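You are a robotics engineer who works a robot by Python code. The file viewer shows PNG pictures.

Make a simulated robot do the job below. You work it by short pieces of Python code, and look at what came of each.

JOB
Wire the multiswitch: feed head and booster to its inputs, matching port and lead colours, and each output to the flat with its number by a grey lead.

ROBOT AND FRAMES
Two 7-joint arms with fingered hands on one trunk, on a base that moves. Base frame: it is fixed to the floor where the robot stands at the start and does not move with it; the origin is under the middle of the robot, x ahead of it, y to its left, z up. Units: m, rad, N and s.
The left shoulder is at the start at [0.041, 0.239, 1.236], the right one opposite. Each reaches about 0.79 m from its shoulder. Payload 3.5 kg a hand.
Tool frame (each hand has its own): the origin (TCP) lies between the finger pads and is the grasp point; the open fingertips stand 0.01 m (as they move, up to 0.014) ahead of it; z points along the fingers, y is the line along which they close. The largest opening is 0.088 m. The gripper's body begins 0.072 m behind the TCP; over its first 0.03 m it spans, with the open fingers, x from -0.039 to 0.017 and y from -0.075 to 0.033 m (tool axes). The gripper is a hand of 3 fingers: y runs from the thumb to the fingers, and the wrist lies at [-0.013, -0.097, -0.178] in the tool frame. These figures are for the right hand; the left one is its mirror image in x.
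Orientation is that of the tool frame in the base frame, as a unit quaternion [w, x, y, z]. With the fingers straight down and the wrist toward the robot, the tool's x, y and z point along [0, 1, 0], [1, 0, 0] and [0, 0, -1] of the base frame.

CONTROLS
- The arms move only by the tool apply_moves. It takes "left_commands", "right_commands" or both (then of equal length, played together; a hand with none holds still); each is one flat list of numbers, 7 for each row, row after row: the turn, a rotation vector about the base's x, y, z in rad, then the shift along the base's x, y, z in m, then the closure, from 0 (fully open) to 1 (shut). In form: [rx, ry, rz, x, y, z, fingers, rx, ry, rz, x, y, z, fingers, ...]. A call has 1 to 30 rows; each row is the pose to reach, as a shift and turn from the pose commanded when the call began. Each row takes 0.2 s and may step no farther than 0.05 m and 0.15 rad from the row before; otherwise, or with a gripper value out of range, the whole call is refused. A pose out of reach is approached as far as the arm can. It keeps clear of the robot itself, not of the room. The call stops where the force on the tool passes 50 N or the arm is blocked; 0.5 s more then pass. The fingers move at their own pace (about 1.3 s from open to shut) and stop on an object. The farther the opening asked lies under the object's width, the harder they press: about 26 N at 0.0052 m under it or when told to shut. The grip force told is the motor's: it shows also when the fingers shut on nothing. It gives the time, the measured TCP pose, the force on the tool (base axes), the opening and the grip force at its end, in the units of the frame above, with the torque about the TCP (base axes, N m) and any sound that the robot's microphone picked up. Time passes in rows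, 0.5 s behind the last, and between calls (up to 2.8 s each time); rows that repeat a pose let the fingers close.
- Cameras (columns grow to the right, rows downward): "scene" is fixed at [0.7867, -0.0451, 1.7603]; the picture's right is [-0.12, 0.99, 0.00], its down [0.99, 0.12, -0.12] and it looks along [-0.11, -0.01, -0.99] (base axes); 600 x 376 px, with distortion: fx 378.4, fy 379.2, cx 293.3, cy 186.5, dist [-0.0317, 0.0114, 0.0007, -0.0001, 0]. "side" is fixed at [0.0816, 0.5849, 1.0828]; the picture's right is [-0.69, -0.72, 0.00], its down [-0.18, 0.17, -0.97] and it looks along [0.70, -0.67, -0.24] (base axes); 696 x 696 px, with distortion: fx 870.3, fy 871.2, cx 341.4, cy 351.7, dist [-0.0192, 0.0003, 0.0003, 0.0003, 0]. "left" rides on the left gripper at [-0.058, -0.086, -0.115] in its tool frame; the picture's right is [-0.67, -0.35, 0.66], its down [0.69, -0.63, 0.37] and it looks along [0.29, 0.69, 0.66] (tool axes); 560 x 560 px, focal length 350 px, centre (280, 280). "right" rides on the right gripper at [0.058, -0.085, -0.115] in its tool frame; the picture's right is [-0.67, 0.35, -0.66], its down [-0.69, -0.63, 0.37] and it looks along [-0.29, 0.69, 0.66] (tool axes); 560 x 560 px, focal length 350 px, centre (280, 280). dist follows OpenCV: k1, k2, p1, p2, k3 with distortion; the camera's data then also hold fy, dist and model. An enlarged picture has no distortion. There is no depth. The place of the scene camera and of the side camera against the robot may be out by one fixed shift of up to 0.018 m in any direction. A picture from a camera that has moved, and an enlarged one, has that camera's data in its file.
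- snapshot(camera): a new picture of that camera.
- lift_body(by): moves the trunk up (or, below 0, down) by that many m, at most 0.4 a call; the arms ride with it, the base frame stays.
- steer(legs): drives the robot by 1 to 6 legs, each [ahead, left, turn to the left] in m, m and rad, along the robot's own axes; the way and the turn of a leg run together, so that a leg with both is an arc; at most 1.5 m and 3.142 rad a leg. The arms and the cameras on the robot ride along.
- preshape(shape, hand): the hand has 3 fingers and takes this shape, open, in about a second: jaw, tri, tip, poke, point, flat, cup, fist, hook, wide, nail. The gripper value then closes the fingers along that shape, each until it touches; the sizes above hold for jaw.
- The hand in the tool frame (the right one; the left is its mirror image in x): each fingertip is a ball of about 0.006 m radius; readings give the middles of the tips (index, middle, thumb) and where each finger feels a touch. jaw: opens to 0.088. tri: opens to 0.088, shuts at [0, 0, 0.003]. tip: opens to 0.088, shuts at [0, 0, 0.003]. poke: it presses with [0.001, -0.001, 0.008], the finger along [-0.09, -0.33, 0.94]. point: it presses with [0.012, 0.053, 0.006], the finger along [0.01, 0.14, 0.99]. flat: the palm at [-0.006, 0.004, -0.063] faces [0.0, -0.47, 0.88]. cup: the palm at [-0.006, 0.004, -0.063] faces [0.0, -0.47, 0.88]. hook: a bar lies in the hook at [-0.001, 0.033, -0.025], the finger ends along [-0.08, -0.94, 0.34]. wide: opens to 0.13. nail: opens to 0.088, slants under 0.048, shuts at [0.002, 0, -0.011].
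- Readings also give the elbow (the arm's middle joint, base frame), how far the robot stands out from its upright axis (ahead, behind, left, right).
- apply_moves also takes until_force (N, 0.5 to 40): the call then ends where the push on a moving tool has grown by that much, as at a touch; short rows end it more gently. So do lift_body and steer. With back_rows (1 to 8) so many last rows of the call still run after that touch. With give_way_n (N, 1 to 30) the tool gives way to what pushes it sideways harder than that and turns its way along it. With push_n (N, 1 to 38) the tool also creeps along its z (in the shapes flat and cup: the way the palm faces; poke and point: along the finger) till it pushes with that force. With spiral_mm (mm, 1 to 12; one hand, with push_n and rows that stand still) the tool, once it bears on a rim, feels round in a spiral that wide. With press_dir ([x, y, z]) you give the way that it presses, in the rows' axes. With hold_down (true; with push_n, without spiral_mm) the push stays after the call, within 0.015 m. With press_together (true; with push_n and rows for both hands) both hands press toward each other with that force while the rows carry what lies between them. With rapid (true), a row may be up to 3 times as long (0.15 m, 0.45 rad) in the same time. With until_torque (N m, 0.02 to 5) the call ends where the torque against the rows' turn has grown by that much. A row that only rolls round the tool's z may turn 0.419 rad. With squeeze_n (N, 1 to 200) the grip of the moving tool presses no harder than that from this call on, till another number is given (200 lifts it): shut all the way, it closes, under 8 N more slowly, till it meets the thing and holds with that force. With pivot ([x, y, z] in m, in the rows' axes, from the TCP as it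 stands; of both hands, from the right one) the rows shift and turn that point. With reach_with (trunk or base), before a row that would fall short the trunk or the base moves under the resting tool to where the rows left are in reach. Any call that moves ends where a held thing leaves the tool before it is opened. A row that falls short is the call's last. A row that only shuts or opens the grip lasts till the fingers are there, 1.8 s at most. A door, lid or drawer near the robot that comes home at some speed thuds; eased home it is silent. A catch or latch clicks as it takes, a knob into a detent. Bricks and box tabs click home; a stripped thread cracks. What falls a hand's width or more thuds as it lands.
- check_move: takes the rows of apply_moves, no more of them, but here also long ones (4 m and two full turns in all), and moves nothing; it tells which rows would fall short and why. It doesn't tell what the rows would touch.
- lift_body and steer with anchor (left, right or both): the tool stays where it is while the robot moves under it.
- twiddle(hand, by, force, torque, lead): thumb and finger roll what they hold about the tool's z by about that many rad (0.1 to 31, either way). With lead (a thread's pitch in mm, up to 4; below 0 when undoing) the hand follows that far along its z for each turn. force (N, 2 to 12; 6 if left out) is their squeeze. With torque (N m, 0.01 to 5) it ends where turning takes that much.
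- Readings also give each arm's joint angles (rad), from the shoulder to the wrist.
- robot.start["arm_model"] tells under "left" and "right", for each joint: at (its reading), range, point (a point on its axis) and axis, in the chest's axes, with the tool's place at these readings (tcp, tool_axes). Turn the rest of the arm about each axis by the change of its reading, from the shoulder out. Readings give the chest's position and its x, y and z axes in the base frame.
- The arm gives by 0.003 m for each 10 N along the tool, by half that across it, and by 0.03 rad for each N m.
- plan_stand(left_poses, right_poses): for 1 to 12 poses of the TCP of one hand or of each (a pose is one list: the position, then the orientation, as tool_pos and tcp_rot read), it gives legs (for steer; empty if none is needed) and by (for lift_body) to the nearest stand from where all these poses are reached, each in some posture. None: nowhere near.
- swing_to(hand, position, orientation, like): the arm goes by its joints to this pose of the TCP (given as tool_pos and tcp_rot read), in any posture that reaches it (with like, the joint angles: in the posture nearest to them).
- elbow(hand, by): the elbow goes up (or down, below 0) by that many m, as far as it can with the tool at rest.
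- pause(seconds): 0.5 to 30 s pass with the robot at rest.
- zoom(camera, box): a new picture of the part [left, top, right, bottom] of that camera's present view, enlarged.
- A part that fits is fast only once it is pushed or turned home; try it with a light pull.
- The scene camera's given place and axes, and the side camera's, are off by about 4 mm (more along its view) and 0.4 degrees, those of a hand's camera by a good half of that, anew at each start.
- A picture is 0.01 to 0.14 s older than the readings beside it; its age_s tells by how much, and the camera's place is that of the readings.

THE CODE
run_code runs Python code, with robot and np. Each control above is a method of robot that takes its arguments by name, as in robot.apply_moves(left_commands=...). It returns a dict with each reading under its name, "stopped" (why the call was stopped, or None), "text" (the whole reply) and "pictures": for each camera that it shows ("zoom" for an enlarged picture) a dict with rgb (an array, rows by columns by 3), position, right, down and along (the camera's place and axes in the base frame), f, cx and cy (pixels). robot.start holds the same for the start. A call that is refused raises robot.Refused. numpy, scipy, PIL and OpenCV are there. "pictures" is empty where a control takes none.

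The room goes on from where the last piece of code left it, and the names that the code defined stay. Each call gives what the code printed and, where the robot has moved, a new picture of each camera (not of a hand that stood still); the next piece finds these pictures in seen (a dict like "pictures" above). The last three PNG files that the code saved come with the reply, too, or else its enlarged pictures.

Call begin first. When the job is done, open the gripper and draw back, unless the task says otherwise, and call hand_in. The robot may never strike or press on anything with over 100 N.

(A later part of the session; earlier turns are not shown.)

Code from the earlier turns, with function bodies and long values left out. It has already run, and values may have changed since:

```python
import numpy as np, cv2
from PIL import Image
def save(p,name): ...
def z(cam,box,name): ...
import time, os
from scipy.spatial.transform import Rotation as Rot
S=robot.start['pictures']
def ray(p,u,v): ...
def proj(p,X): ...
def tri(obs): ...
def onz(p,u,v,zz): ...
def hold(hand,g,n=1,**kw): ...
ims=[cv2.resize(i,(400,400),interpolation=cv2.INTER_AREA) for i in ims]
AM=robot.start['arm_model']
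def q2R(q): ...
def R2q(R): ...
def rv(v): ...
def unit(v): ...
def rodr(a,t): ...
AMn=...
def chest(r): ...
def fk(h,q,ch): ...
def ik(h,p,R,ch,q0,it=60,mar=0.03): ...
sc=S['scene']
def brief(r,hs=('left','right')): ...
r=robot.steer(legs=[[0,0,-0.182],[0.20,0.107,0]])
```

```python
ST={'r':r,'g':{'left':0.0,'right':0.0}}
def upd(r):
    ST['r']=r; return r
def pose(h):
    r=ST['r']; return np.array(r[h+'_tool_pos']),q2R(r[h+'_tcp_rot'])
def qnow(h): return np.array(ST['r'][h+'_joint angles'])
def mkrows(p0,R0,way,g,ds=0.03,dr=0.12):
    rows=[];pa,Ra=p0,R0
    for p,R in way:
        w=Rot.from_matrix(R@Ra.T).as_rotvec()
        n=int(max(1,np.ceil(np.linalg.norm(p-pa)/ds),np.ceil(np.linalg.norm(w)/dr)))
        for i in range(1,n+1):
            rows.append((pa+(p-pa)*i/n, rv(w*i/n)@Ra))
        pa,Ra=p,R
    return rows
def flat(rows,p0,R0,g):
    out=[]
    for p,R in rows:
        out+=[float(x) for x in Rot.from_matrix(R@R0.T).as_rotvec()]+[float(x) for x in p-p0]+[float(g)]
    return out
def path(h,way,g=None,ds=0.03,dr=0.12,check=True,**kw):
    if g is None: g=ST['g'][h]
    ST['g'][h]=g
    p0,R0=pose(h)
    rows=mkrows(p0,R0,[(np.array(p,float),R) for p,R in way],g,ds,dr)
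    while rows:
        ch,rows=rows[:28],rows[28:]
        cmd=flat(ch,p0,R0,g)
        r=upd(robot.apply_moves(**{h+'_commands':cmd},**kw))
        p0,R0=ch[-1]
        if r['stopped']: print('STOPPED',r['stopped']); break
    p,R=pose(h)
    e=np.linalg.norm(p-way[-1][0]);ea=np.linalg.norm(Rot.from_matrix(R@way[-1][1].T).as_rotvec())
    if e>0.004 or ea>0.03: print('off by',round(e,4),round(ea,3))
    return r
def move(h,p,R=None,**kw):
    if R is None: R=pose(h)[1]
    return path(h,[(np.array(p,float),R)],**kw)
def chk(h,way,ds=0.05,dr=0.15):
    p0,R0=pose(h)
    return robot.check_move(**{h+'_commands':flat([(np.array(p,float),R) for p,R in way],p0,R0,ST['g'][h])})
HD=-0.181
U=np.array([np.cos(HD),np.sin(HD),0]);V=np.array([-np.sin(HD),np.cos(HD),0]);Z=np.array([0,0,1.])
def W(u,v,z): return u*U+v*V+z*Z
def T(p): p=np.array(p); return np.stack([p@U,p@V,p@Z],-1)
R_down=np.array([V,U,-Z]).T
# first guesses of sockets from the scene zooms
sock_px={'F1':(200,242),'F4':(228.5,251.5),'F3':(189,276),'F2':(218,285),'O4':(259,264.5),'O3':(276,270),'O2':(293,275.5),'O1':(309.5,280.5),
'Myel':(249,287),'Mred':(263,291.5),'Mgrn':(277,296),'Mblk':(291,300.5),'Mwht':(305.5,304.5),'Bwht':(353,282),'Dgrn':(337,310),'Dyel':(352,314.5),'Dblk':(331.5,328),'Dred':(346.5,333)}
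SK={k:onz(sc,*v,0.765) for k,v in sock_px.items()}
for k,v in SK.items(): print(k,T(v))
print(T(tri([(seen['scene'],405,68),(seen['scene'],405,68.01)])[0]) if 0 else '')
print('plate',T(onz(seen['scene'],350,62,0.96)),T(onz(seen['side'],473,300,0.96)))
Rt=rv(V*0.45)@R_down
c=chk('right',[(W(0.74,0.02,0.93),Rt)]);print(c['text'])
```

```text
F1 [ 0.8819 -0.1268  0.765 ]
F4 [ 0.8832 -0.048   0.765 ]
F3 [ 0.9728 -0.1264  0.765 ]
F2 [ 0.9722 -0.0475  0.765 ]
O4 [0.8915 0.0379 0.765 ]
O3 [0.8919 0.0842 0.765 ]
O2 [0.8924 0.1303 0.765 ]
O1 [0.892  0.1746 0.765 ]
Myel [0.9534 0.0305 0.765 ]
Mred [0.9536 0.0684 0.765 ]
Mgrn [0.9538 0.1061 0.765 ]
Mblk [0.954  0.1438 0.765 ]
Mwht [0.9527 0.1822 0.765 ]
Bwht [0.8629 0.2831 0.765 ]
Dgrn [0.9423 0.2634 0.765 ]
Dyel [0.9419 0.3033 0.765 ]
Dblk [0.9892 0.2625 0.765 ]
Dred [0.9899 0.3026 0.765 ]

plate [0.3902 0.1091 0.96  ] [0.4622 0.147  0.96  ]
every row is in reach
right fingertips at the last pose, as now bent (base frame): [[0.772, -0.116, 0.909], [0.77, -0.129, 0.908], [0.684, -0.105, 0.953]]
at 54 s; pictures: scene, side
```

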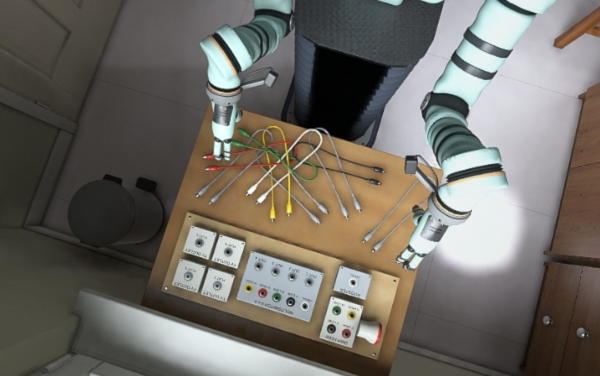

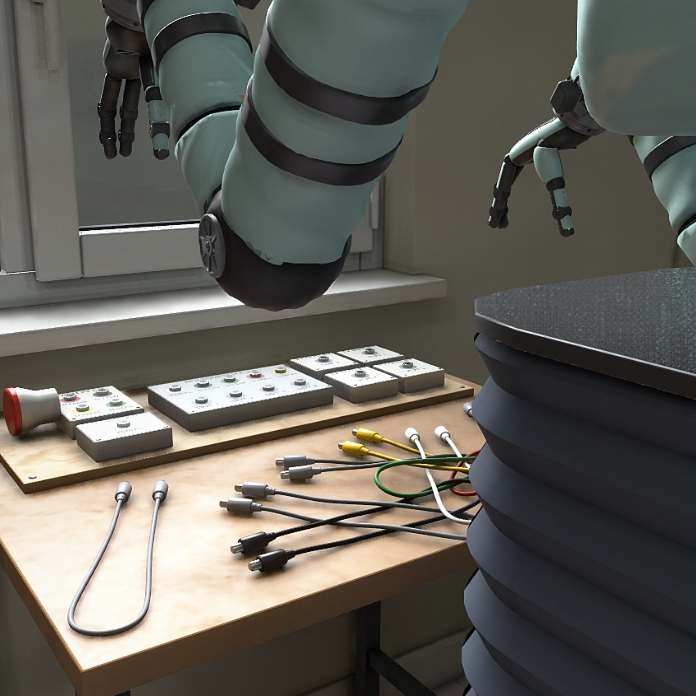

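```python
r=upd(robot.pause(seconds=1));brief(r)
r=move('right',W(0.74,0.02,0.93),rv(V*0.2)@R_down);brief(r)
for k,p in r['pictures'].items(): print(k,{a:b for a,b in p.items() if a!='rgb'})
```

```text
stopped: None | base [0.218, 0.0637, -0.185] chest [0.2115, 0.0714, 1.2326] out [0.579, 0.261, 0.306, 0.304]
  left [0.763, 0.1668, 1.0566] [-0.001, 0.768, 0.64, 0.0] F [-0.07, -0.1, -0.09] w 0.0799 0.1 elbow [0.4951, 0.2361, 1.01] q [0.724, -0.016, 0.155, 1.953, 0.902, -2.515, 1.005]
  right [0.5975, -0.1958, 0.9782] [-0.001, 0.768, 0.64, 0.0] F [-0.23, -0.13, -0.07] w 0.0875 0.1 elbow [0.306, -0.1455, 0.9489] q [0.295, -0.131, 0.033, 2.279, 0.71, -2.339, 0.813]
stopped: None | base [0.218, 0.0637, -0.185] chest [0.211, 0.0714, 1.2328] out [0.604, 0.261, 0.306, 0.331]
  left [0.7633, 0.1669, 1.0564] [-0.001, 0.768, 0.641, 0.0] F [-0.4, -0.8, 0.1] w 0.0799 0.0 elbow [0.4951, 0.2361, 1.01] q [0.723, -0.016, 0.154, 1.957, 0.902, -2.517, 1.005]
  right [0.7287, -0.1133, 0.9293] [-0.075, 0.765, 0.636, -0.064] F [-0.2, 1.1, 0.3] w 0.0875 0.1 elbow [0.4244, -0.2355, 1.0231] q [0.764, 0.218, -0.426, 1.525, 0.941, -2.039, 1.307]
at 60 s; pictures: scene, right, side
```

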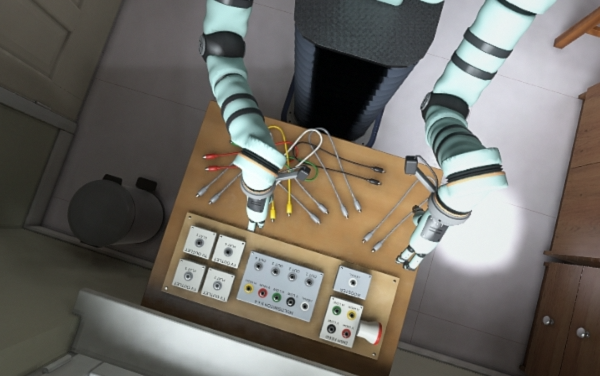

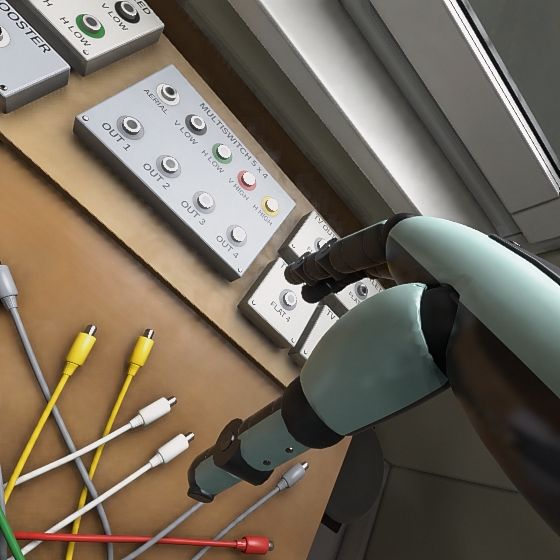

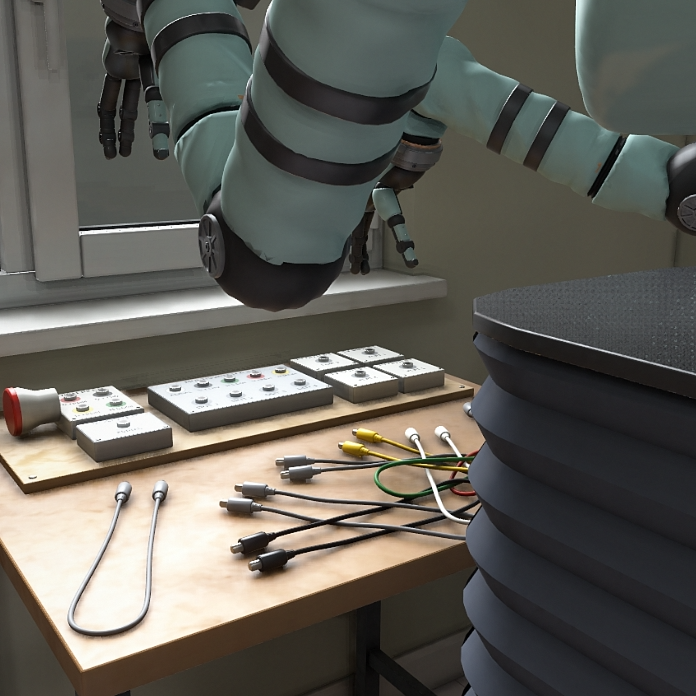

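```python
def snap(cam): 
    return robot.snapshot(camera=cam)['pictures'][cam]
SIZE={'scene':(600,376),'side':(696,696),'left':(560,560),'right':(560,560)}
def zat(cam,X,half,base=None):
    p=base if base is not None else snap(cam)
    u,v=proj(p,X)[0];w,hh=SIZE[cam]
    hv=half*hh/w
    if not(0<=u<w and 0<=v<hh): return None
    u=min(max(u,half),w-half);v=min(max(v,hv),hh-hv)
    r=robot.zoom(camera=cam,box=[int(round(u-half)),int(round(v-hv)),int(round(u-half))+int(2*half),int(round(v-hv))+int(round(2*hv))])
    q=r['pictures']['zoom'];q['cam']=cam
    return q
def rect(p,c,half,res,zz=None,ax=None):
    # top view around c (table axes: up = +u, left = +v)
    n=int(2*half/res);a=(np.arange(n)-(n-1)/2)*res
    c=np.array(c,float)
    if zz is not None: c=np.array([c[0],c[1],zz])
    G=c[None,None]-a[:,None,None]*U-a[None,:,None]*V
    uv=proj(p,G.reshape(-1,3)).reshape(n,n,2).astype(np.float32)
    return cv2.remap(p['rgb'],uv[...,0],uv[...,1],cv2.INTER_LINEAR)
def grid(ims,name,cols=4,size=400):
    out=[]
    for im in ims:
        if isinstance(im,dict): im=im['rgb']
        if im is None: im=np.zeros((size,size,3),np.uint8)
        hh,w=im.shape[:2]
        if w!=hh:
            m=min(w,hh);im=im[(hh-m)//2:(hh-m)//2+m,(w-m)//2:(w-m)//2+m]
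        out.append(cv2.resize(im,(size,size),interpolation=cv2.INTER_AREA if im.shape[0]>size else cv2.INTER_CUBIC))
    while len(out)%cols: out.append(np.zeros((size,size,3),np.uint8))
    Image.fromarray(np.vstack([np.hstack(out[i:i+cols]) for i in range(0,len(out),cols)])).save(name)
t=time.time()
b=snap('right');print({a:x for a,x in b.items() if a!='rgb'})
zs=[zat('right',SK[k],46,b) for k in ['O1','O3','Mblk','Myel']]
print(time.time()-t,{a:x for a,x in zs[0].items() if a!='rgb'})
grid(zs+[rect(q,SK[k],0.025,0.0001) for q,k in zip(zs,['O1','O3','Mblk','Myel'])],'a.png')
print(robot.snapshot(camera='right')['text'])
```

```text
{'position': array([ 0.6798, -0.0442,  1.0581]), 'right': array([ 0.3404, -0.7438,  0.5752]), 'down': array([-0.8033, -0.5481, -0.2334]), 'along': array([ 0.4887, -0.3825, -0.7841]), 'f': 350.4, 'cx': 280.0, 'cy': 280.0, 'age_s': 0.026}
4.507555723190308 {'position': array([ 0.6798, -0.0442,  1.0581]), 'right': array([ 0.3404, -0.7438,  0.5752]), 'down': array([-0.8033, -0.5481, -0.2334]), 'along': array([ 0.4888, -0.3825, -0.7841]), 'f': 2132.8, 'cx': 1156.5, 'cy': 1253.9, 'age_s': 0.049, 'cam': 'right'}
taken
at 63 s; pictures: a.png
```

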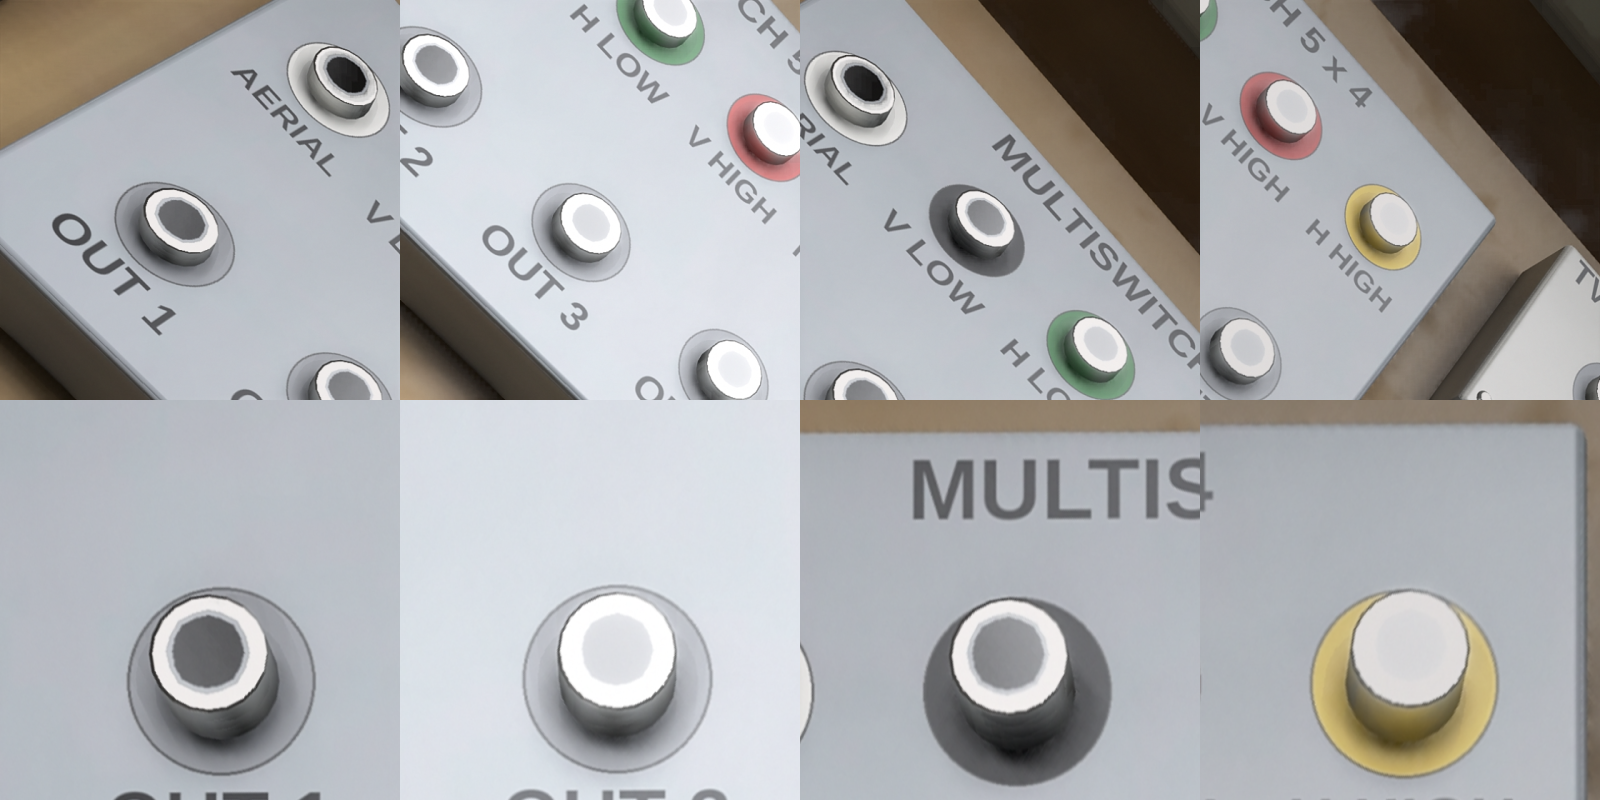

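```python
from scipy import ndimage, optimize
def ringfit(p,c,zz,radii,search=0.012,res=0.0001):
    half=search+max(radii)+0.002
    im=rect(p,c,half,res,zz).astype(np.float32);n=im.shape[0]
    im=cv2.GaussianBlur(im,(0,0),1.5)
    gx=cv2.Sobel(im,cv2.CV_32F,1,0)/8;gy=cv2.Sobel(im,cv2.CV_32F,0,1)/8
    mag=np.sqrt((gx**2+gy**2).sum(2))
    ch=np.argmax(gx**2+gy**2,2)[...,None]
    ang=np.arctan2(np.take_along_axis(gy,ch,2),np.take_along_axis(gx,ch,2))[...,0]
    m=np.tanh(mag/3.0)
    A=(m*np.cos(2*ang)).astype(np.float32);B=(m*np.sin(2*ang)).astype(np.float32)
    best=(-1,)
    for rr in radii:
        rp=rr/res;k=int(rp+8);yy,xx=np.mgrid[-k:k+1,-k:k+1];d=np.hypot(xx,yy);w=np.exp(-0.5*((d-rp)/2.0)**2);w/=w.sum();th=np.arctan2(yy,xx)
        sc_=cv2.filter2D(A,-1,(w*np.cos(2*th)).astype(np.float32),borderType=cv2.BORDER_CONSTANT)+cv2.filter2D(B,-1,(w*np.sin(2*th)).astype(np.float32),borderType=cv2.BORDER_CONSTANT)
        i,j=np.unravel_index(np.argmax(sc_),sc_.shape)
        if sc_[i,j]>best[0]: best=(float(sc_[i,j]),i,j,rr)
    s,i,j,rr=best
    X=np.array([c[0],c[1],zz])-(i-(n-1)/2)*res*U-(j-(n-1)/2)*res*V
    return X,s,rr
VIEWS=[]
def survey(cam,keys=None,half=46):
    b=snap(cam);out={}
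    for k in (keys or SK):
        q=zat(cam,SK[k],half,b)
        if q is None: continue
        X,s,rr=ringfit(q,SK[k],0.760,np.arange(0.0108,0.0125,0.0002),search=0.016)
        out[k]=dict(p=q,X=X,s=s,r=rr)
    VIEWS.append(dict(cam=cam,b=b,obs=out,pose=pose(cam) if cam in('left','right') else None))
    print(cam,' '.join('%s:%.2f'%(k,o['s']) for k,o in out.items()))
    return out
o=survey('right')
for k,x in o.items(): print(k,T(x['X']),round(x['s'],2),round(x['r'],4))
grid([rect(x['p'],x['X'],0.015,0.0001) for x in o.values()],'a.png',6,200)
```

```text
right F1:0.27 F4:0.95 F3:0.91 F2:0.50 O4:0.91 O3:0.92 O2:0.92 O1:0.93 Myel:0.97 Mred:0.97 Mgrn:0.96 Mblk:0.97 Mwht:0.93 Bwht:0.35 Dgrn:0.96 Dblk:0.93
F1 [ 0.8973 -0.1077  0.76  ] 0.27 0.0108
F4 [ 0.875  -0.0509  0.76  ] 0.95 0.012
F3 [ 0.9649 -0.1309  0.76  ] 0.91 0.012
F2 [ 0.9647 -0.0505  0.76  ] 0.5 0.0118
O4 [0.8857 0.0361 0.76  ] 0.91 0.012
O3 [0.8856 0.082  0.76  ] 0.92 0.012
O2 [0.8854 0.1278 0.76  ] 0.92 0.012
O1 [0.8854 0.1736 0.76  ] 0.93 0.012
Myel [0.9477 0.029  0.76  ] 0.97 0.0118
Mred [0.9473 0.067  0.76  ] 0.97 0.012
Mgrn [0.9472 0.1049 0.76  ] 0.96 0.012
Mblk [0.9471 0.1426 0.76  ] 0.97 0.012
Mwht [0.9471 0.1806 0.76  ] 0.93 0.0118
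Bwht [0.8756 0.2829 0.76  ] 0.35 0.0108
Dgrn [0.9329 0.262  0.76  ] 0.96 0.0118
Dblk [0.9804 0.2618 0.76  ] 0.93 0.0118
at 73 s; pictures: a.png
```

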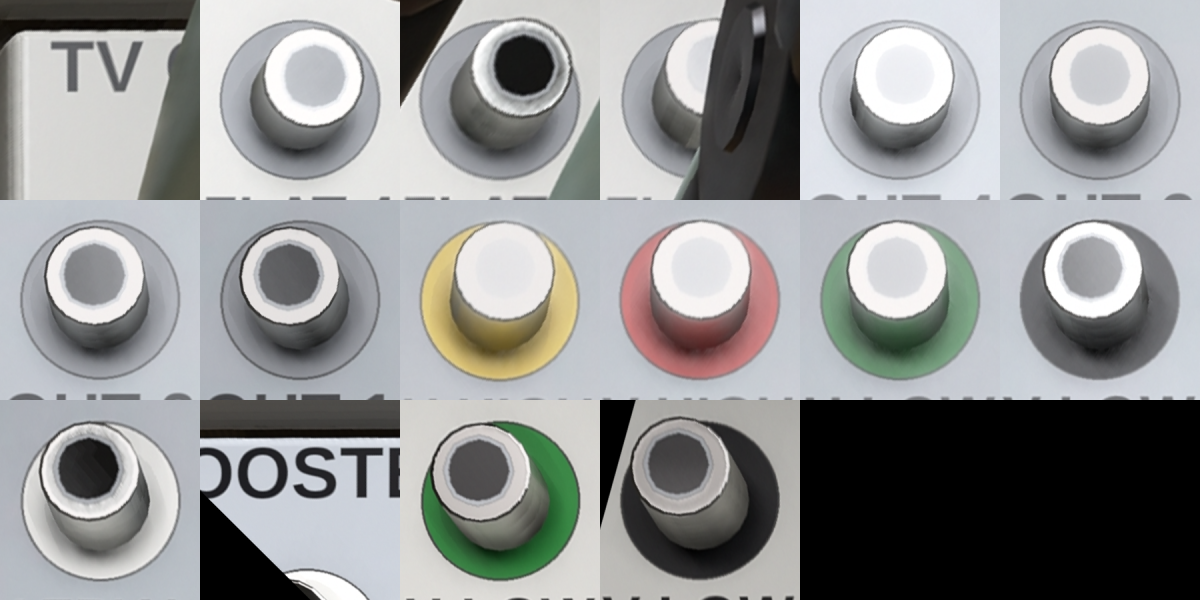

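```python
survey('scene',half=50);survey('side',half=58);survey('left')
def Rins(h,psi,el):
    # tool pose with z heading psi (from +u, left positive), el below horizontal, camera side up
    d=np.cos(psi)*U+np.sin(psi)*V
    z_=np.cos(el)*d-np.sin(el)*Z
    up=np.sin(el)*d+np.cos(el)*Z
    x_=up if h=='right' else -up
    return np.array([x_,np.cross(z_,x_),z_]).T
for p,R in [(W(0.78,-0.12,0.93),rv(Z*0.5)@rv(V*0.3)@R_down),(W(0.80,0.0,0.93),Rins('right',0.9,0.9))]:
    print(chk('right',[(p,R)])['text'])
    r=move('right',p,R);brief(r,['right']);survey('right')
```

```text
scene F1:0.97 F4:0.98 F3:0.97 F2:0.97 O4:0.97 O3:0.97 O2:0.97 O1:0.97 Myel:1.00 Mred:1.00 Mgrn:1.00 Mblk:1.00 Mwht:0.96 Bwht:0.96 Dgrn:1.00 Dyel:0.99 Dblk:1.00 Dred:1.00
side F1:0.28 F4:0.28 F3:0.31 F2:0.30 O4:0.28 O3:0.29 O2:0.27 O1:0.33 Myel:0.45 Mred:0.43 Mgrn:0.39 Mblk:0.29 Mwht:0.41 Bwht:0.30 Dgrn:0.39 Dyel:0.36 Dblk:0.70 Dred:0.71
left O3:0.92 O2:0.94 O1:0.93 Myel:0.98 Mred:0.98 Mgrn:0.97 Mblk:0.98 Mwht:0.93 Bwht:0.94 Dgrn:0.99 Dyel:0.99 Dblk:0.99 Dred:0.99
every row is in reach
right fingertips at the last pose, as now bent (base frame): [[0.79, -0.24, 0.915], [0.795, -0.253, 0.914], [0.702, -0.275, 0.945]]
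stopped: None | base [0.218, 0.0637, -0.187] chest [0.2108, 0.0709, 1.2328] out [0.65, 0.261, 0.305, 0.405]
  right [0.7486, -0.2596, 0.9305] [-0.089, 0.578, 0.802, -0.121] F [-0.1, -0.5, 0.7] w 0.0875 0.1 elbow [0.4299, -0.3058, 1.0747] q [0.857, 0.475, -0.283, 1.204, 1.295, -1.843, 0.415]
right F1:0.94 F4:0.95 F3:0.35 F2:0.95 O4:0.93 O3:0.93 O2:0.94 O1:0.91 Myel:0.98 Mred:0.98 Mgrn:0.97 Mblk:0.93 Mwht:0.86
every row is in reach
right fingertips at the last pose, as now bent (base frame): [[0.822, -0.177, 0.932], [0.815, -0.185, 0.923], [0.753, -0.106, 0.93]]
stopped: None | base [0.218, 0.0637, -0.187] chest [0.2116, 0.0707, 1.2325] out [0.647, 0.261, 0.306, 0.336]
  right [0.7863, -0.144, 0.9319] [-0.116, 0.884, 0.334, 0.306] F [0.0, 0.0, 0.5] w 0.0876 0.0 elbow [0.3658, -0.232, 0.9772] q [0.536, 0.188, -0.325, 1.614, 0.337, -1.388, 1.817]
right F1:0.11 F4:0.90 F3:0.49 F2:0.93 O4:0.92 O3:0.92 O2:0.92 O1:0.59 Myel:0.98 Mred:0.99 Mgrn:0.98 Mblk:0.98 Mwht:0.84
at 119 s; pictures: scene, right, side, 161_zoom.png, 162_zoom.png, 163_zoom.png
```

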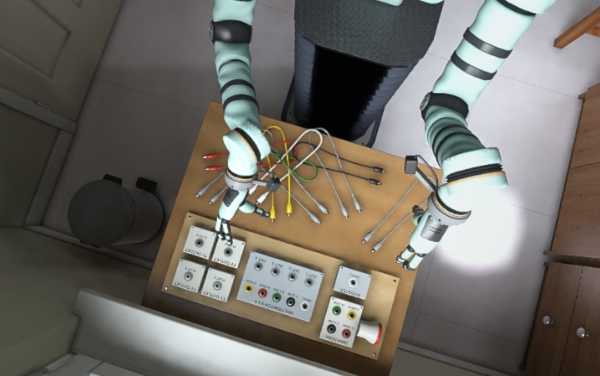

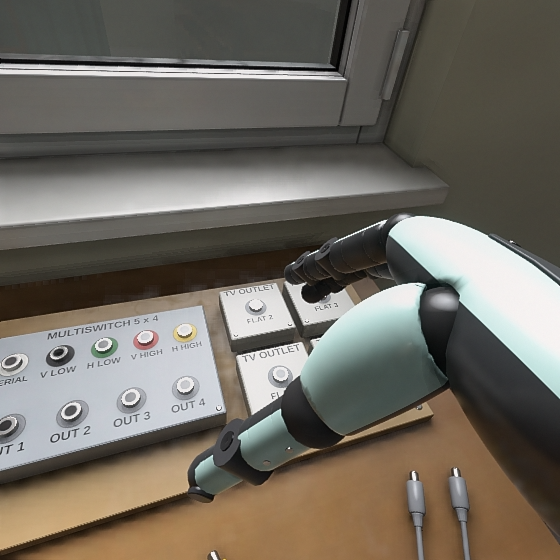

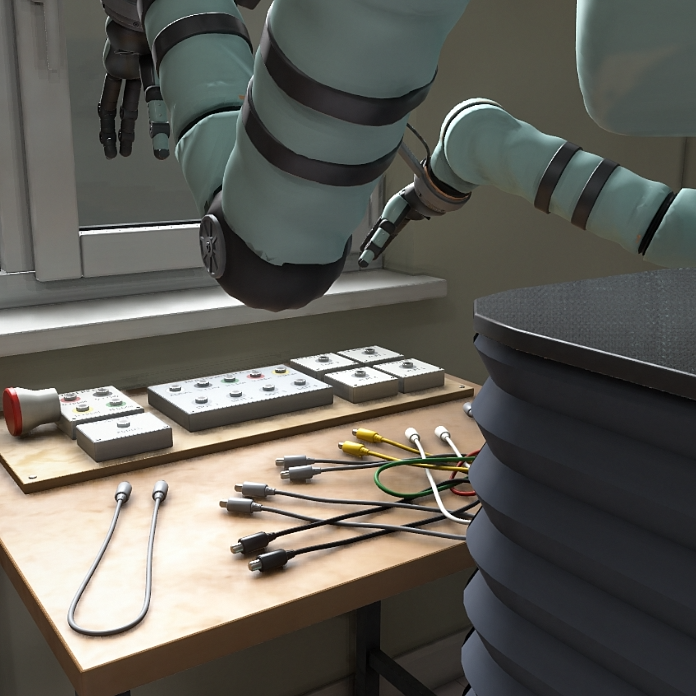

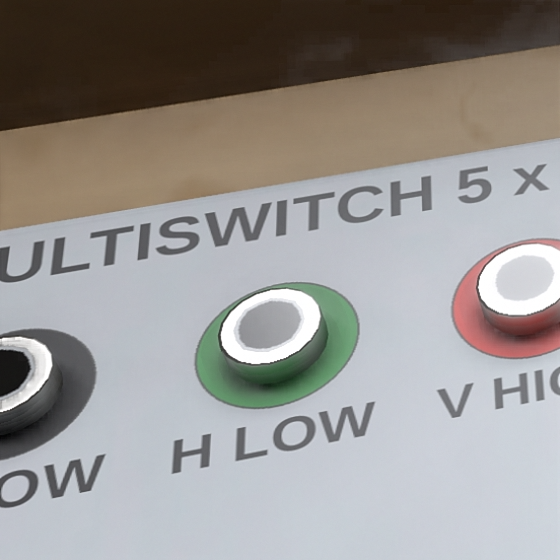

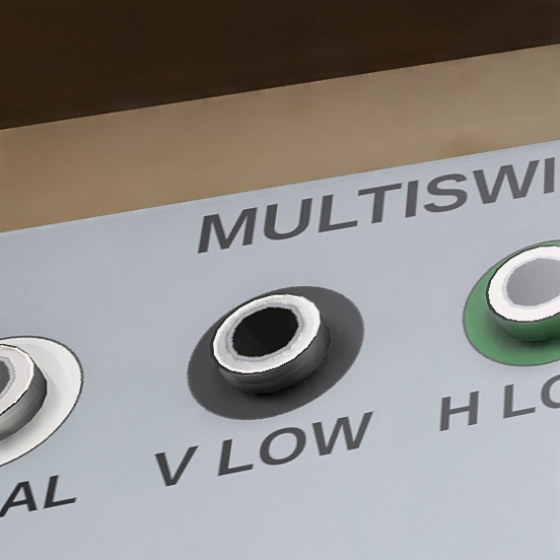

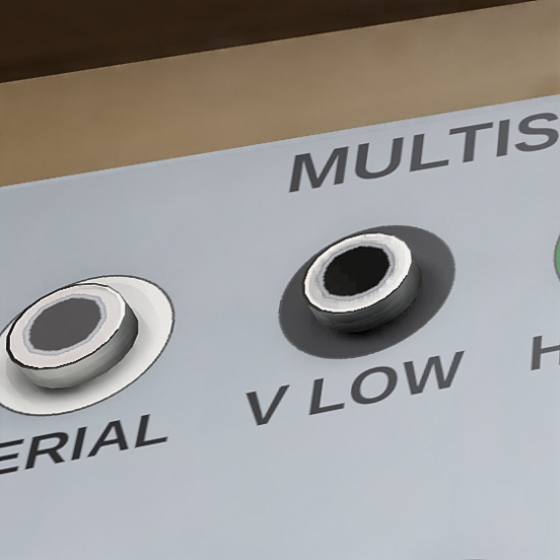

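```python
def tiny():
    Image.fromarray(np.zeros((8,8,3),np.uint8)).save('a.png')
r=move('right',W(0.70,-0.10,0.95),Rins('right',0.9,0.9))
for p,R in [(W(0.76,0.27,0.94),rv(V*0.25)@R_down),(W(0.78,0.36,0.94),rv(-Z*0.5)@rv(V*0.3)@R_down),(W(0.80,0.28,0.92),Rins('left',-0.9,0.8)),(W(0.78,0.33,0.92),Rins('left',-1.6,1.0))]:
    c=chk('left',[(p,R)])['text']
    if not c.startswith('every row'): print(c);continue
    r=move('left',p,R);brief(r,['left']);survey('left')
r=move('left',W(0.62,0.48,1.0),Rins('left',-0.9,0.9));brief(r,['left'])
for p,R in [(W(0.80,0.14,0.92),Rins('right',1.6,1.0)),(W(0.80,0.2,0.92),Rins('right',1.1,0.7)),(W(0.78,0.16,0.92),rv(Z*0.2)@rv(V*0.2)@R_down),(W(0.76,-0.06,0.90),rv(Z*0.2)@rv(V*0.2)@R_down)]:
    c=chk('right',[(p,R)])['text']
    if not c.startswith('every row'): print(c);continue
    r=move('right',p,R);brief(r,['right']);survey('right')
tiny()
```

```text
stopped: None | base [0.218, 0.0637, -0.185] chest [0.2102, 0.0703, 1.234] out [0.625, 0.261, 0.331, 0.41]
  left [0.7947, 0.1282, 0.9382] [-0.099, 0.761, 0.636, -0.08] F [0.0, -0.2, 0.5] w 0.0799 0.1 elbow [0.519, 0.2841, 1.0248] q [0.757, 0.213, -0.168, 1.459, 0.953, -2.108, 1.079]
left O4:0.93 O3:0.93 O2:0.93 O1:0.93 Myel:0.98 Mred:0.98 Mgrn:0.96 Mblk:0.97 Mwht:0.91 Bwht:0.95 Dgrn:0.99 Dyel:0.98 Dblk:0.98 Dred:0.98
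stopped: None | base [0.218, 0.0637, -0.185] chest [0.2112, 0.0713, 1.2332] out [0.646, 0.261, 0.388, 0.41]
  left [0.8328, 0.2132, 0.9431] [-0.13, 0.894, 0.424, -0.064] F [-0.1, -0.2, -0.6] w 0.0799 0.1 elbow [0.5445, 0.3375, 1.0601] q [0.826, 0.415, -0.086, 1.236, 1.241, -1.983, 0.367]
left O4:0.93 O3:0.94 O2:0.93 O1:0.93 Myel:0.94 Mred:0.97 Mgrn:0.97 Mblk:0.97 Mwht:0.92 Bwht:0.94 Dgrn:0.98 Dyel:0.99 Dblk:0.98 Dred:0.53
stopped: None | base [0.218, 0.0637, -0.185] chest [0.2102, 0.0702, 1.232] out [0.648, 0.261, 0.344, 0.41]
  left [0.838, 0.1325, 0.9192] [0.321, 0.477, 0.794, -0.197] F [-0.2, -0.4, 0.2] w 0.0799 0.1 elbow [0.4365, 0.3204, 0.9642] q [0.415, 0.195, -0.122, 1.628, 0.394, -1.164, 1.546]
left O2:0.93 O1:0.93 Mgrn:0.96 Mblk:0.96 Mwht:0.91 Bwht:0.40 Dgrn:0.98 Dyel:0.99 Dblk:0.96 Dred:0.97
stopped: None | base [0.218, 0.0637, -0.185] chest [0.2108, 0.0719, 1.2329] out [0.641, 0.261, 0.461, 0.41]
  left [0.8269, 0.184, 0.9189] [0.178, 0.746, 0.603, -0.217] F [0.5, -0.6, 0.7] w 0.0799 0.0 elbow [0.4899, 0.415, 1.0277] q [0.548, 0.606, -0.232, 1.424, 1.344, -1.175, 0.691]
left F2:0.82 O4:0.88 O3:0.90 O2:0.93 O1:0.94 Myel:0.91 Mred:0.93 Mgrn:0.92 Mblk:0.95 Mwht:0.91 Bwht:0.95 Dgrn:0.97 Dyel:0.98 Dblk:0.96 Dred:0.49
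stopped: None | base [0.218, 0.0637, -0.185] chest [0.2106, 0.0728, 1.2332] out [0.548, 0.261, 0.538, 0.409]
  left [0.6961, 0.3615, 1.0016] [0.283, 0.486, 0.809, -0.171] F [0.3, -0.7, -0.9] w 0.0799 0.0 elbow [0.3066, 0.527, 1.0301] q [-0.143, 0.808, 0.272, 2.244, 1.094, -1.353, 1.59]
stopped: None | base [0.218, 0.0637, -0.187] chest [0.2105, 0.0731, 1.2324] out [0.661, 0.261, 0.54, 0.324]
  right [0.812, -0.0082, 0.9225] [-0.184, 0.729, 0.624, 0.214] F [-0.4, 0.2, -1.1] w 0.0876 0.1 elbow [0.4404, -0.2268, 1.0376] q [0.843, 0.209, -0.567, 1.232, 0.852, -1.079, 1.168]
right F4:0.95 F3:0.15 F2:0.27 O4:0.41 O3:0.16 O2:0.60 O1:0.92 Myel:0.09 Mred:0.06 Mgrn:0.27 Mblk:0.96 Mwht:0.93 Bwht:0.94 Dgrn:0.98 Dyel:0.97 Dblk:0.97 Dred:0.95
stopped: None | base [0.218, 0.0637, -0.185] chest [0.2102, 0.0739, 1.2334] out [0.651, 0.261, 0.539, 0.304]
  right [0.8212, 0.0548, 0.9192] [-0.186, 0.812, 0.404, 0.378] F [-0.3, -0.8, 0.7] w 0.0876 0.2 elbow [0.4136, -0.156, 1.005] q [0.724, -0.033, -0.59, 1.211, 0.073, -0.96, 1.997]
right F4:0.17 F2:0.11 O4:0.20 O3:0.19 O2:0.04 O1:0.23 Myel:0.63 Mred:0.18 Mgrn:0.23 Mblk:0.53 Mwht:0.92 Bwht:0.94 Dgrn:0.98 Dyel:0.98 Dblk:0.96 Dred:0.96
stopped: None | base [0.218, 0.0637, -0.187] chest [0.211, 0.0748, 1.2338] out [0.648, 0.261, 0.539, 0.306]
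  right [0.7958, 0.0156, 0.922] [-0.071, 0.699, 0.708, -0.069] F [0.1, 0.2, -0.3] w 0.0876 0.2 elbow [0.494, -0.1586, 1.1104] q [1.166, 0.049, -0.74, 0.899, 0.979, -1.552, 1.124]
right F1:0.87 F4:0.93 F3:0.87 F2:0.13 O4:0.23 O3:0.92 O2:0.92 O1:0.92 Myel:0.09 Mred:0.58 Mgrn:0.55 Mblk:0.48 Mwht:0.91 Bwht:0.94 Dgrn:0.97 Dyel:0.98 Dblk:0.95 Dred:0.97
stopped: None | base [0.218, 0.0637, -0.185] chest [0.2106, 0.0723, 1.2332] out [0.626, 0.261, 0.538, 0.431]
  right [0.7351, -0.1937, 0.8992] [-0.068, 0.696, 0.711, -0.07] F [0.0, -0.7, 1.1] w 0.0876 0.0 elbow [0.4144, -0.3257, 1.0635] q [0.801, 0.562, -0.623, 1.447, 1.143, -1.604, 0.962]
right F1:0.94 F4:0.94 F3:0.47 F2:0.91 O4:0.92 O3:0.93 O2:0.94 O1:0.93 Myel:0.97 Mred:0.97 Mgrn:0.96 Mblk:0.95 Mwht:0.85
at 201 s; pictures: scene, right, left, side, a.png
```

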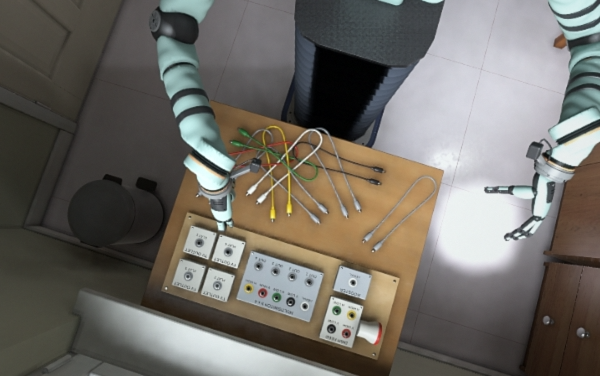

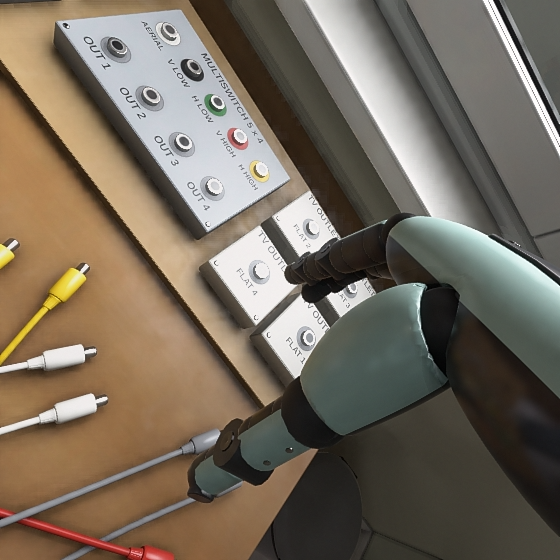

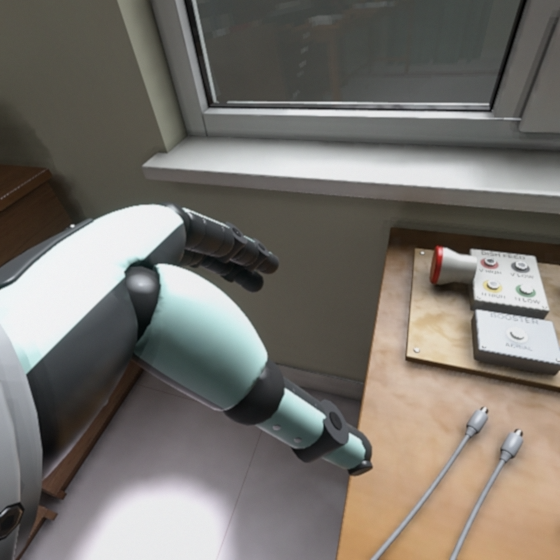

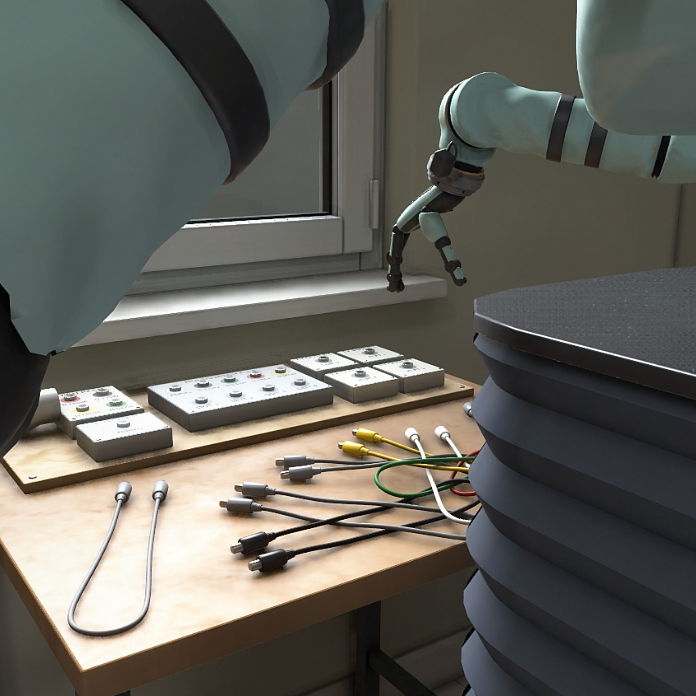

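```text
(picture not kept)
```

```python
import pickle
def corr(p,d):
    Rc=np.array([p['right'],p['down'],p['along']]).T
    Rc=Rot.from_matrix(Rc).as_matrix()
    q=dict(p);q['position']=np.array(p['position'])+Rc@d[:3];Rn=Rc@rv(d[3:6])
    q['right'],q['down'],q['along']=Rn.T
    return q
keys=list(SK)
OBS=[]
for vi,vw in enumerate(VIEWS):
    if vw['cam']=='side': continue
    for k,o in vw['obs'].items():
        if o['s']>0.85:
            uv=proj(o['p'],o['X'])[0]
            OBS.append((vi,keys.index(k),(uv[0]-o['p']['cx'])/o['p']['f'],(uv[1]-o['p']['cy'])/o['p']['f']))
OBS=np.array(OBS);nv=len(VIEWS)
cams=['right','left','scene']
def unpack(x):
    return x[:54].reshape(18,3),dict(zip(cams,x[54:72].reshape(3,6))),x[72:].reshape(nv,6)
def resid(x):
    P,C,D=unpack(x);out=[]
    for vi,vw in enumerate(VIEWS):
        o=OBS[OBS[:,0]==vi]
        if len(o)==0: continue
        p=corr(vw['b'],C[vw['cam']]+(D[vi] if vw['cam']!='scene' else 0))
        X=P[o[:,1].astype(int)]-p['position'];d=X@p['along']
        out+=list((X@p['right']-o[:,2]*d)/0.00012)+list((X@p['down']-o[:,3]*d)/0.00012)
    for c in cams: out+=list(C[c]/(np.r_[[0.003]*3,[0.005]*3] if c!='scene' else np.r_[[0.015]*3,[0.008]*3]))
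    out+=list((D/np.r_[[0.0006]*3,[0.0015]*3]).ravel())
    return np.array(out)
x0=np.r_[np.array([SK[k] for k in keys]).ravel(),np.zeros(18+6*nv)]
sol=optimize.least_squares(resid,x0,loss='soft_l1',x_scale=0.001)
P,CAL,D=unpack(sol.x)
print('rms',np.sqrt(np.mean(resid(sol.x)[:2*len(OBS)]**2))*0.12,'mm')
for k,p in zip(keys,P): print(k,T(p))
print(CAL);print(D*1000)
cov=np.linalg.inv(sol.jac.T@sol.jac);sd=np.sqrt(np.diag(cov));print(sd[:6],sd[54:72])
```

```text
rms 0.06400122735354044 mm
F1 [ 0.8805 -0.1289  0.7552]
F4 [ 0.88   -0.0487  0.7563]
F3 [ 0.9701 -0.1284  0.7565]
F2 [ 0.97   -0.0485  0.7561]
O4 [0.8909 0.0383 0.7559]
O3 [0.8907 0.0843 0.7561]
O2 [0.8906 0.1303 0.756 ]
O1 [0.8906 0.1764 0.7559]
Myel [0.9529 0.0314 0.7563]
Mred [0.9528 0.0695 0.7562]
Mgrn [0.9528 0.1075 0.7561]
Mblk [0.9527 0.1454 0.756 ]
Mwht [0.9526 0.1835 0.7562]
Bwht [0.8584 0.2854 0.7556]
Dgrn [0.9385 0.2655 0.7558]
Dyel [0.9385 0.3056 0.7558]
Dblk [0.9866 0.2657 0.7558]
Dred [0.9863 0.3057 0.756 ]
{'right': array([-0.0014, -0.002 ,  0.0046,  0.0039, -0.0002,  0.0015]), 'left': array([-0.001 ,  0.0027, -0.0013, -0.0025, -0.0001, -0.0004]), 'scene': array([-0.001 , -0.0059,  0.0006, -0.0004,  0.0029, -0.0043])}
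[[ 0.1148 -0.1657  0.0537  1.3634  0.2194 -0.7905]
 [ 0.     -0.      0.      0.      0.     -0.    ]
 [-0.     -0.      0.      0.      0.      0.    ]
 [ 0.2574  0.186  -0.1783 -0.3321  0.9154  0.3807]
 [ 0.433  -0.1876  0.7318 -0.2635  0.6219 -0.3052]
 [-0.0584  0.3851 -0.0533 -0.2254 -0.134  -0.1418]
 [-0.0151  0.2012  0.0774  1.4276 -0.4892 -0.1468]
 [-0.2505 -0.2611  0.3405 -0.0657 -0.3522 -0.4639]
 [-0.3453  0.1341 -0.3585 -1.0817 -0.3725  1.2958]
 [ 0.3026 -0.1887  0.0598  0.03    0.3875 -0.9354]
 [ 0.1061 -0.2072 -0.545   0.6166  0.5133  0.3116]
 [-0.3376 -0.3287  0.5732  0.2538 -0.2904 -0.2111]
 [-0.1792 -0.0358 -0.2878 -0.4013 -0.3668  1.4153]
 [-0.0959  0.7507 -0.1176 -0.7677 -0.5513  0.143 ]]
[0.0009 0.001  0.0014 0.0009 0.0008 0.0013] [0.0006 0.0006 0.0011 0.0014 0.0014 0.0017 0.0007 0.0007 0.0011 0.0015 0.0016 0.0018 0.0034 0.0043 0.0021 0.0043 0.0034 0.0015]
at 201 s; pictures: none, as the robot has not moved
```

```python
ZB=0.7560
SK={k:np.array([p[0],p[1],ZB]) for k,p in zip(keys,P)}
hs=[]
for vi,vw in enumerate(VIEWS):
    if vw['cam'] in('side','scene'): continue
    for k,o in list(vw['obs'].items())[::3]:
        if o['s']<0.9: continue
        p=corr(o['p'],CAL[vw['cam']]+D[vi])
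        X,s,rr=ringfit(p,SK[k],0.761,np.arange(0.0068,0.0078,0.0001),search=0.004)
        if s>0.8:
            d=unit(X-p['position']);t=np.dot(SK[k][:2]-X[:2],d[:2])/np.dot(d[:2],d[:2])
            hs.append((0.761+t*d[2],rr))
print(np.median(hs,0),np.std(hs,0),len(hs))
ZS=np.median(hs,0)[0]
vs=[v for v in VIEWS if v['cam']=='side'][0]
ims=[]
def draw_circ(im,p,c,r,col=(255,0,255)):
    th=np.linspace(0,2*np.pi,60);uv=proj(p,c+r*np.stack([np.cos(th),np.sin(th),0*th],1))
    cv2.polylines(im,[np.round(uv*16).astype(np.int32)],True,col,1,cv2.LINE_AA,4)
for k in ['F1','F3','O4','O1','Mgrn','Bwht','Dred','Dblk']:
    p=vs['obs'][k]['p'];im=p['rgb'].copy();draw_circ(im,p,SK[k],0.012);draw_circ(im,p,np.r_[SK[k][:2],ZS],0.0073)
    u,v=proj(p,SK[k])[0].astype(int);u=min(max(u,150),546)
    ims.append(im[v-150:v+150,u-150:u+150])
grid(ims,'a.png')
```

```text
[0.7607 0.0071] [0.0007 0.0001] 47
at 201 s; pictures: a.png
```

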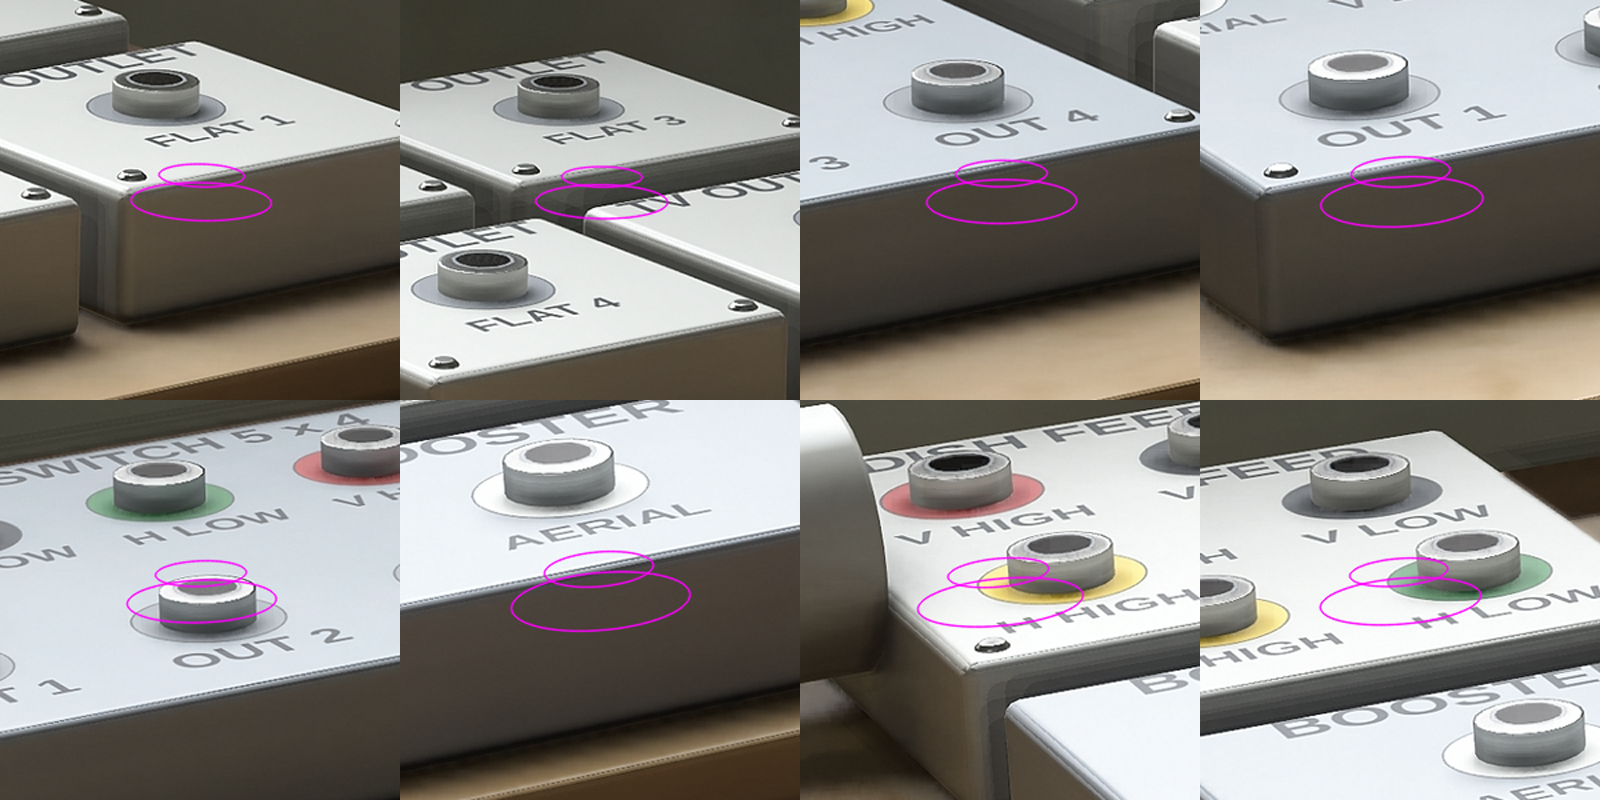

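```python
offs={'F1':(156-201,105-202),'F3':(559-601,105-202),'O4':(958-1001.5,102-201),'O1':(1358.5-1402,100-202),'Mgrn':(160-202,500-602),'Bwht':(560-601,488-601.5),'Dred':(961-1000.5,495-602),'Dblk':(1361.5-1400.5,496-602)}
def rs(d):
    out=[]
    for k,o in offs.items():
        p=vs['obs'][k]['p'];out+=list((proj(corr(p,d),SK[k])[0]-proj(p,SK[k])[0]-0.75*np.array(o))/0.7)
    return np.r_[out,d/np.r_[[0.012]*3,[0.007]*3]]
s_=optimize.least_squares(rs,np.zeros(6),x_scale=0.001);CAL['side']=s_.x;print(s_.x,s_.fun)
def csnap(cam):
    p=corr(snap(cam),CAL[cam]);p['cam']=cam;return p
def cz(cam,X,half=46,base=None):
    b=base if base is not None else csnap(cam)
    q=zat(cam,X,half,b)
    return None if q is None else corr(q,CAL[cam])
def czb(cam,box):
    q=corr(robot.zoom(camera=cam,box=box)['pictures']['zoom'],CAL[cam]);q['cam']=cam;return q
a=czb('right',[20,240,112,332]);b_=czb('right',[20,330,112,422])
X=onz(csnap('right'),68,286,0.73)
c=cz('scene',X,50);d=cz('side',X,58)
save(a,'a.png');save(c,'b.png');save(d,'c.png')
```

```text
[ 0.0038  0.0046 -0.0039 -0.01    0.0029 -0.0025] [-0.1118  0.6102 -0.3149  1.9446 -0.2574 -2.2104  1.0418 -3.7897  0.5681  0.164  -1.0542  3.2894  0.5679 -0.1359 -0.3963  0.1511  0.317   0.3872
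 -0.3291 -1.4349  0.4212 -0.3518]
at 204 s; pictures: a.png, b.png, c.png
```

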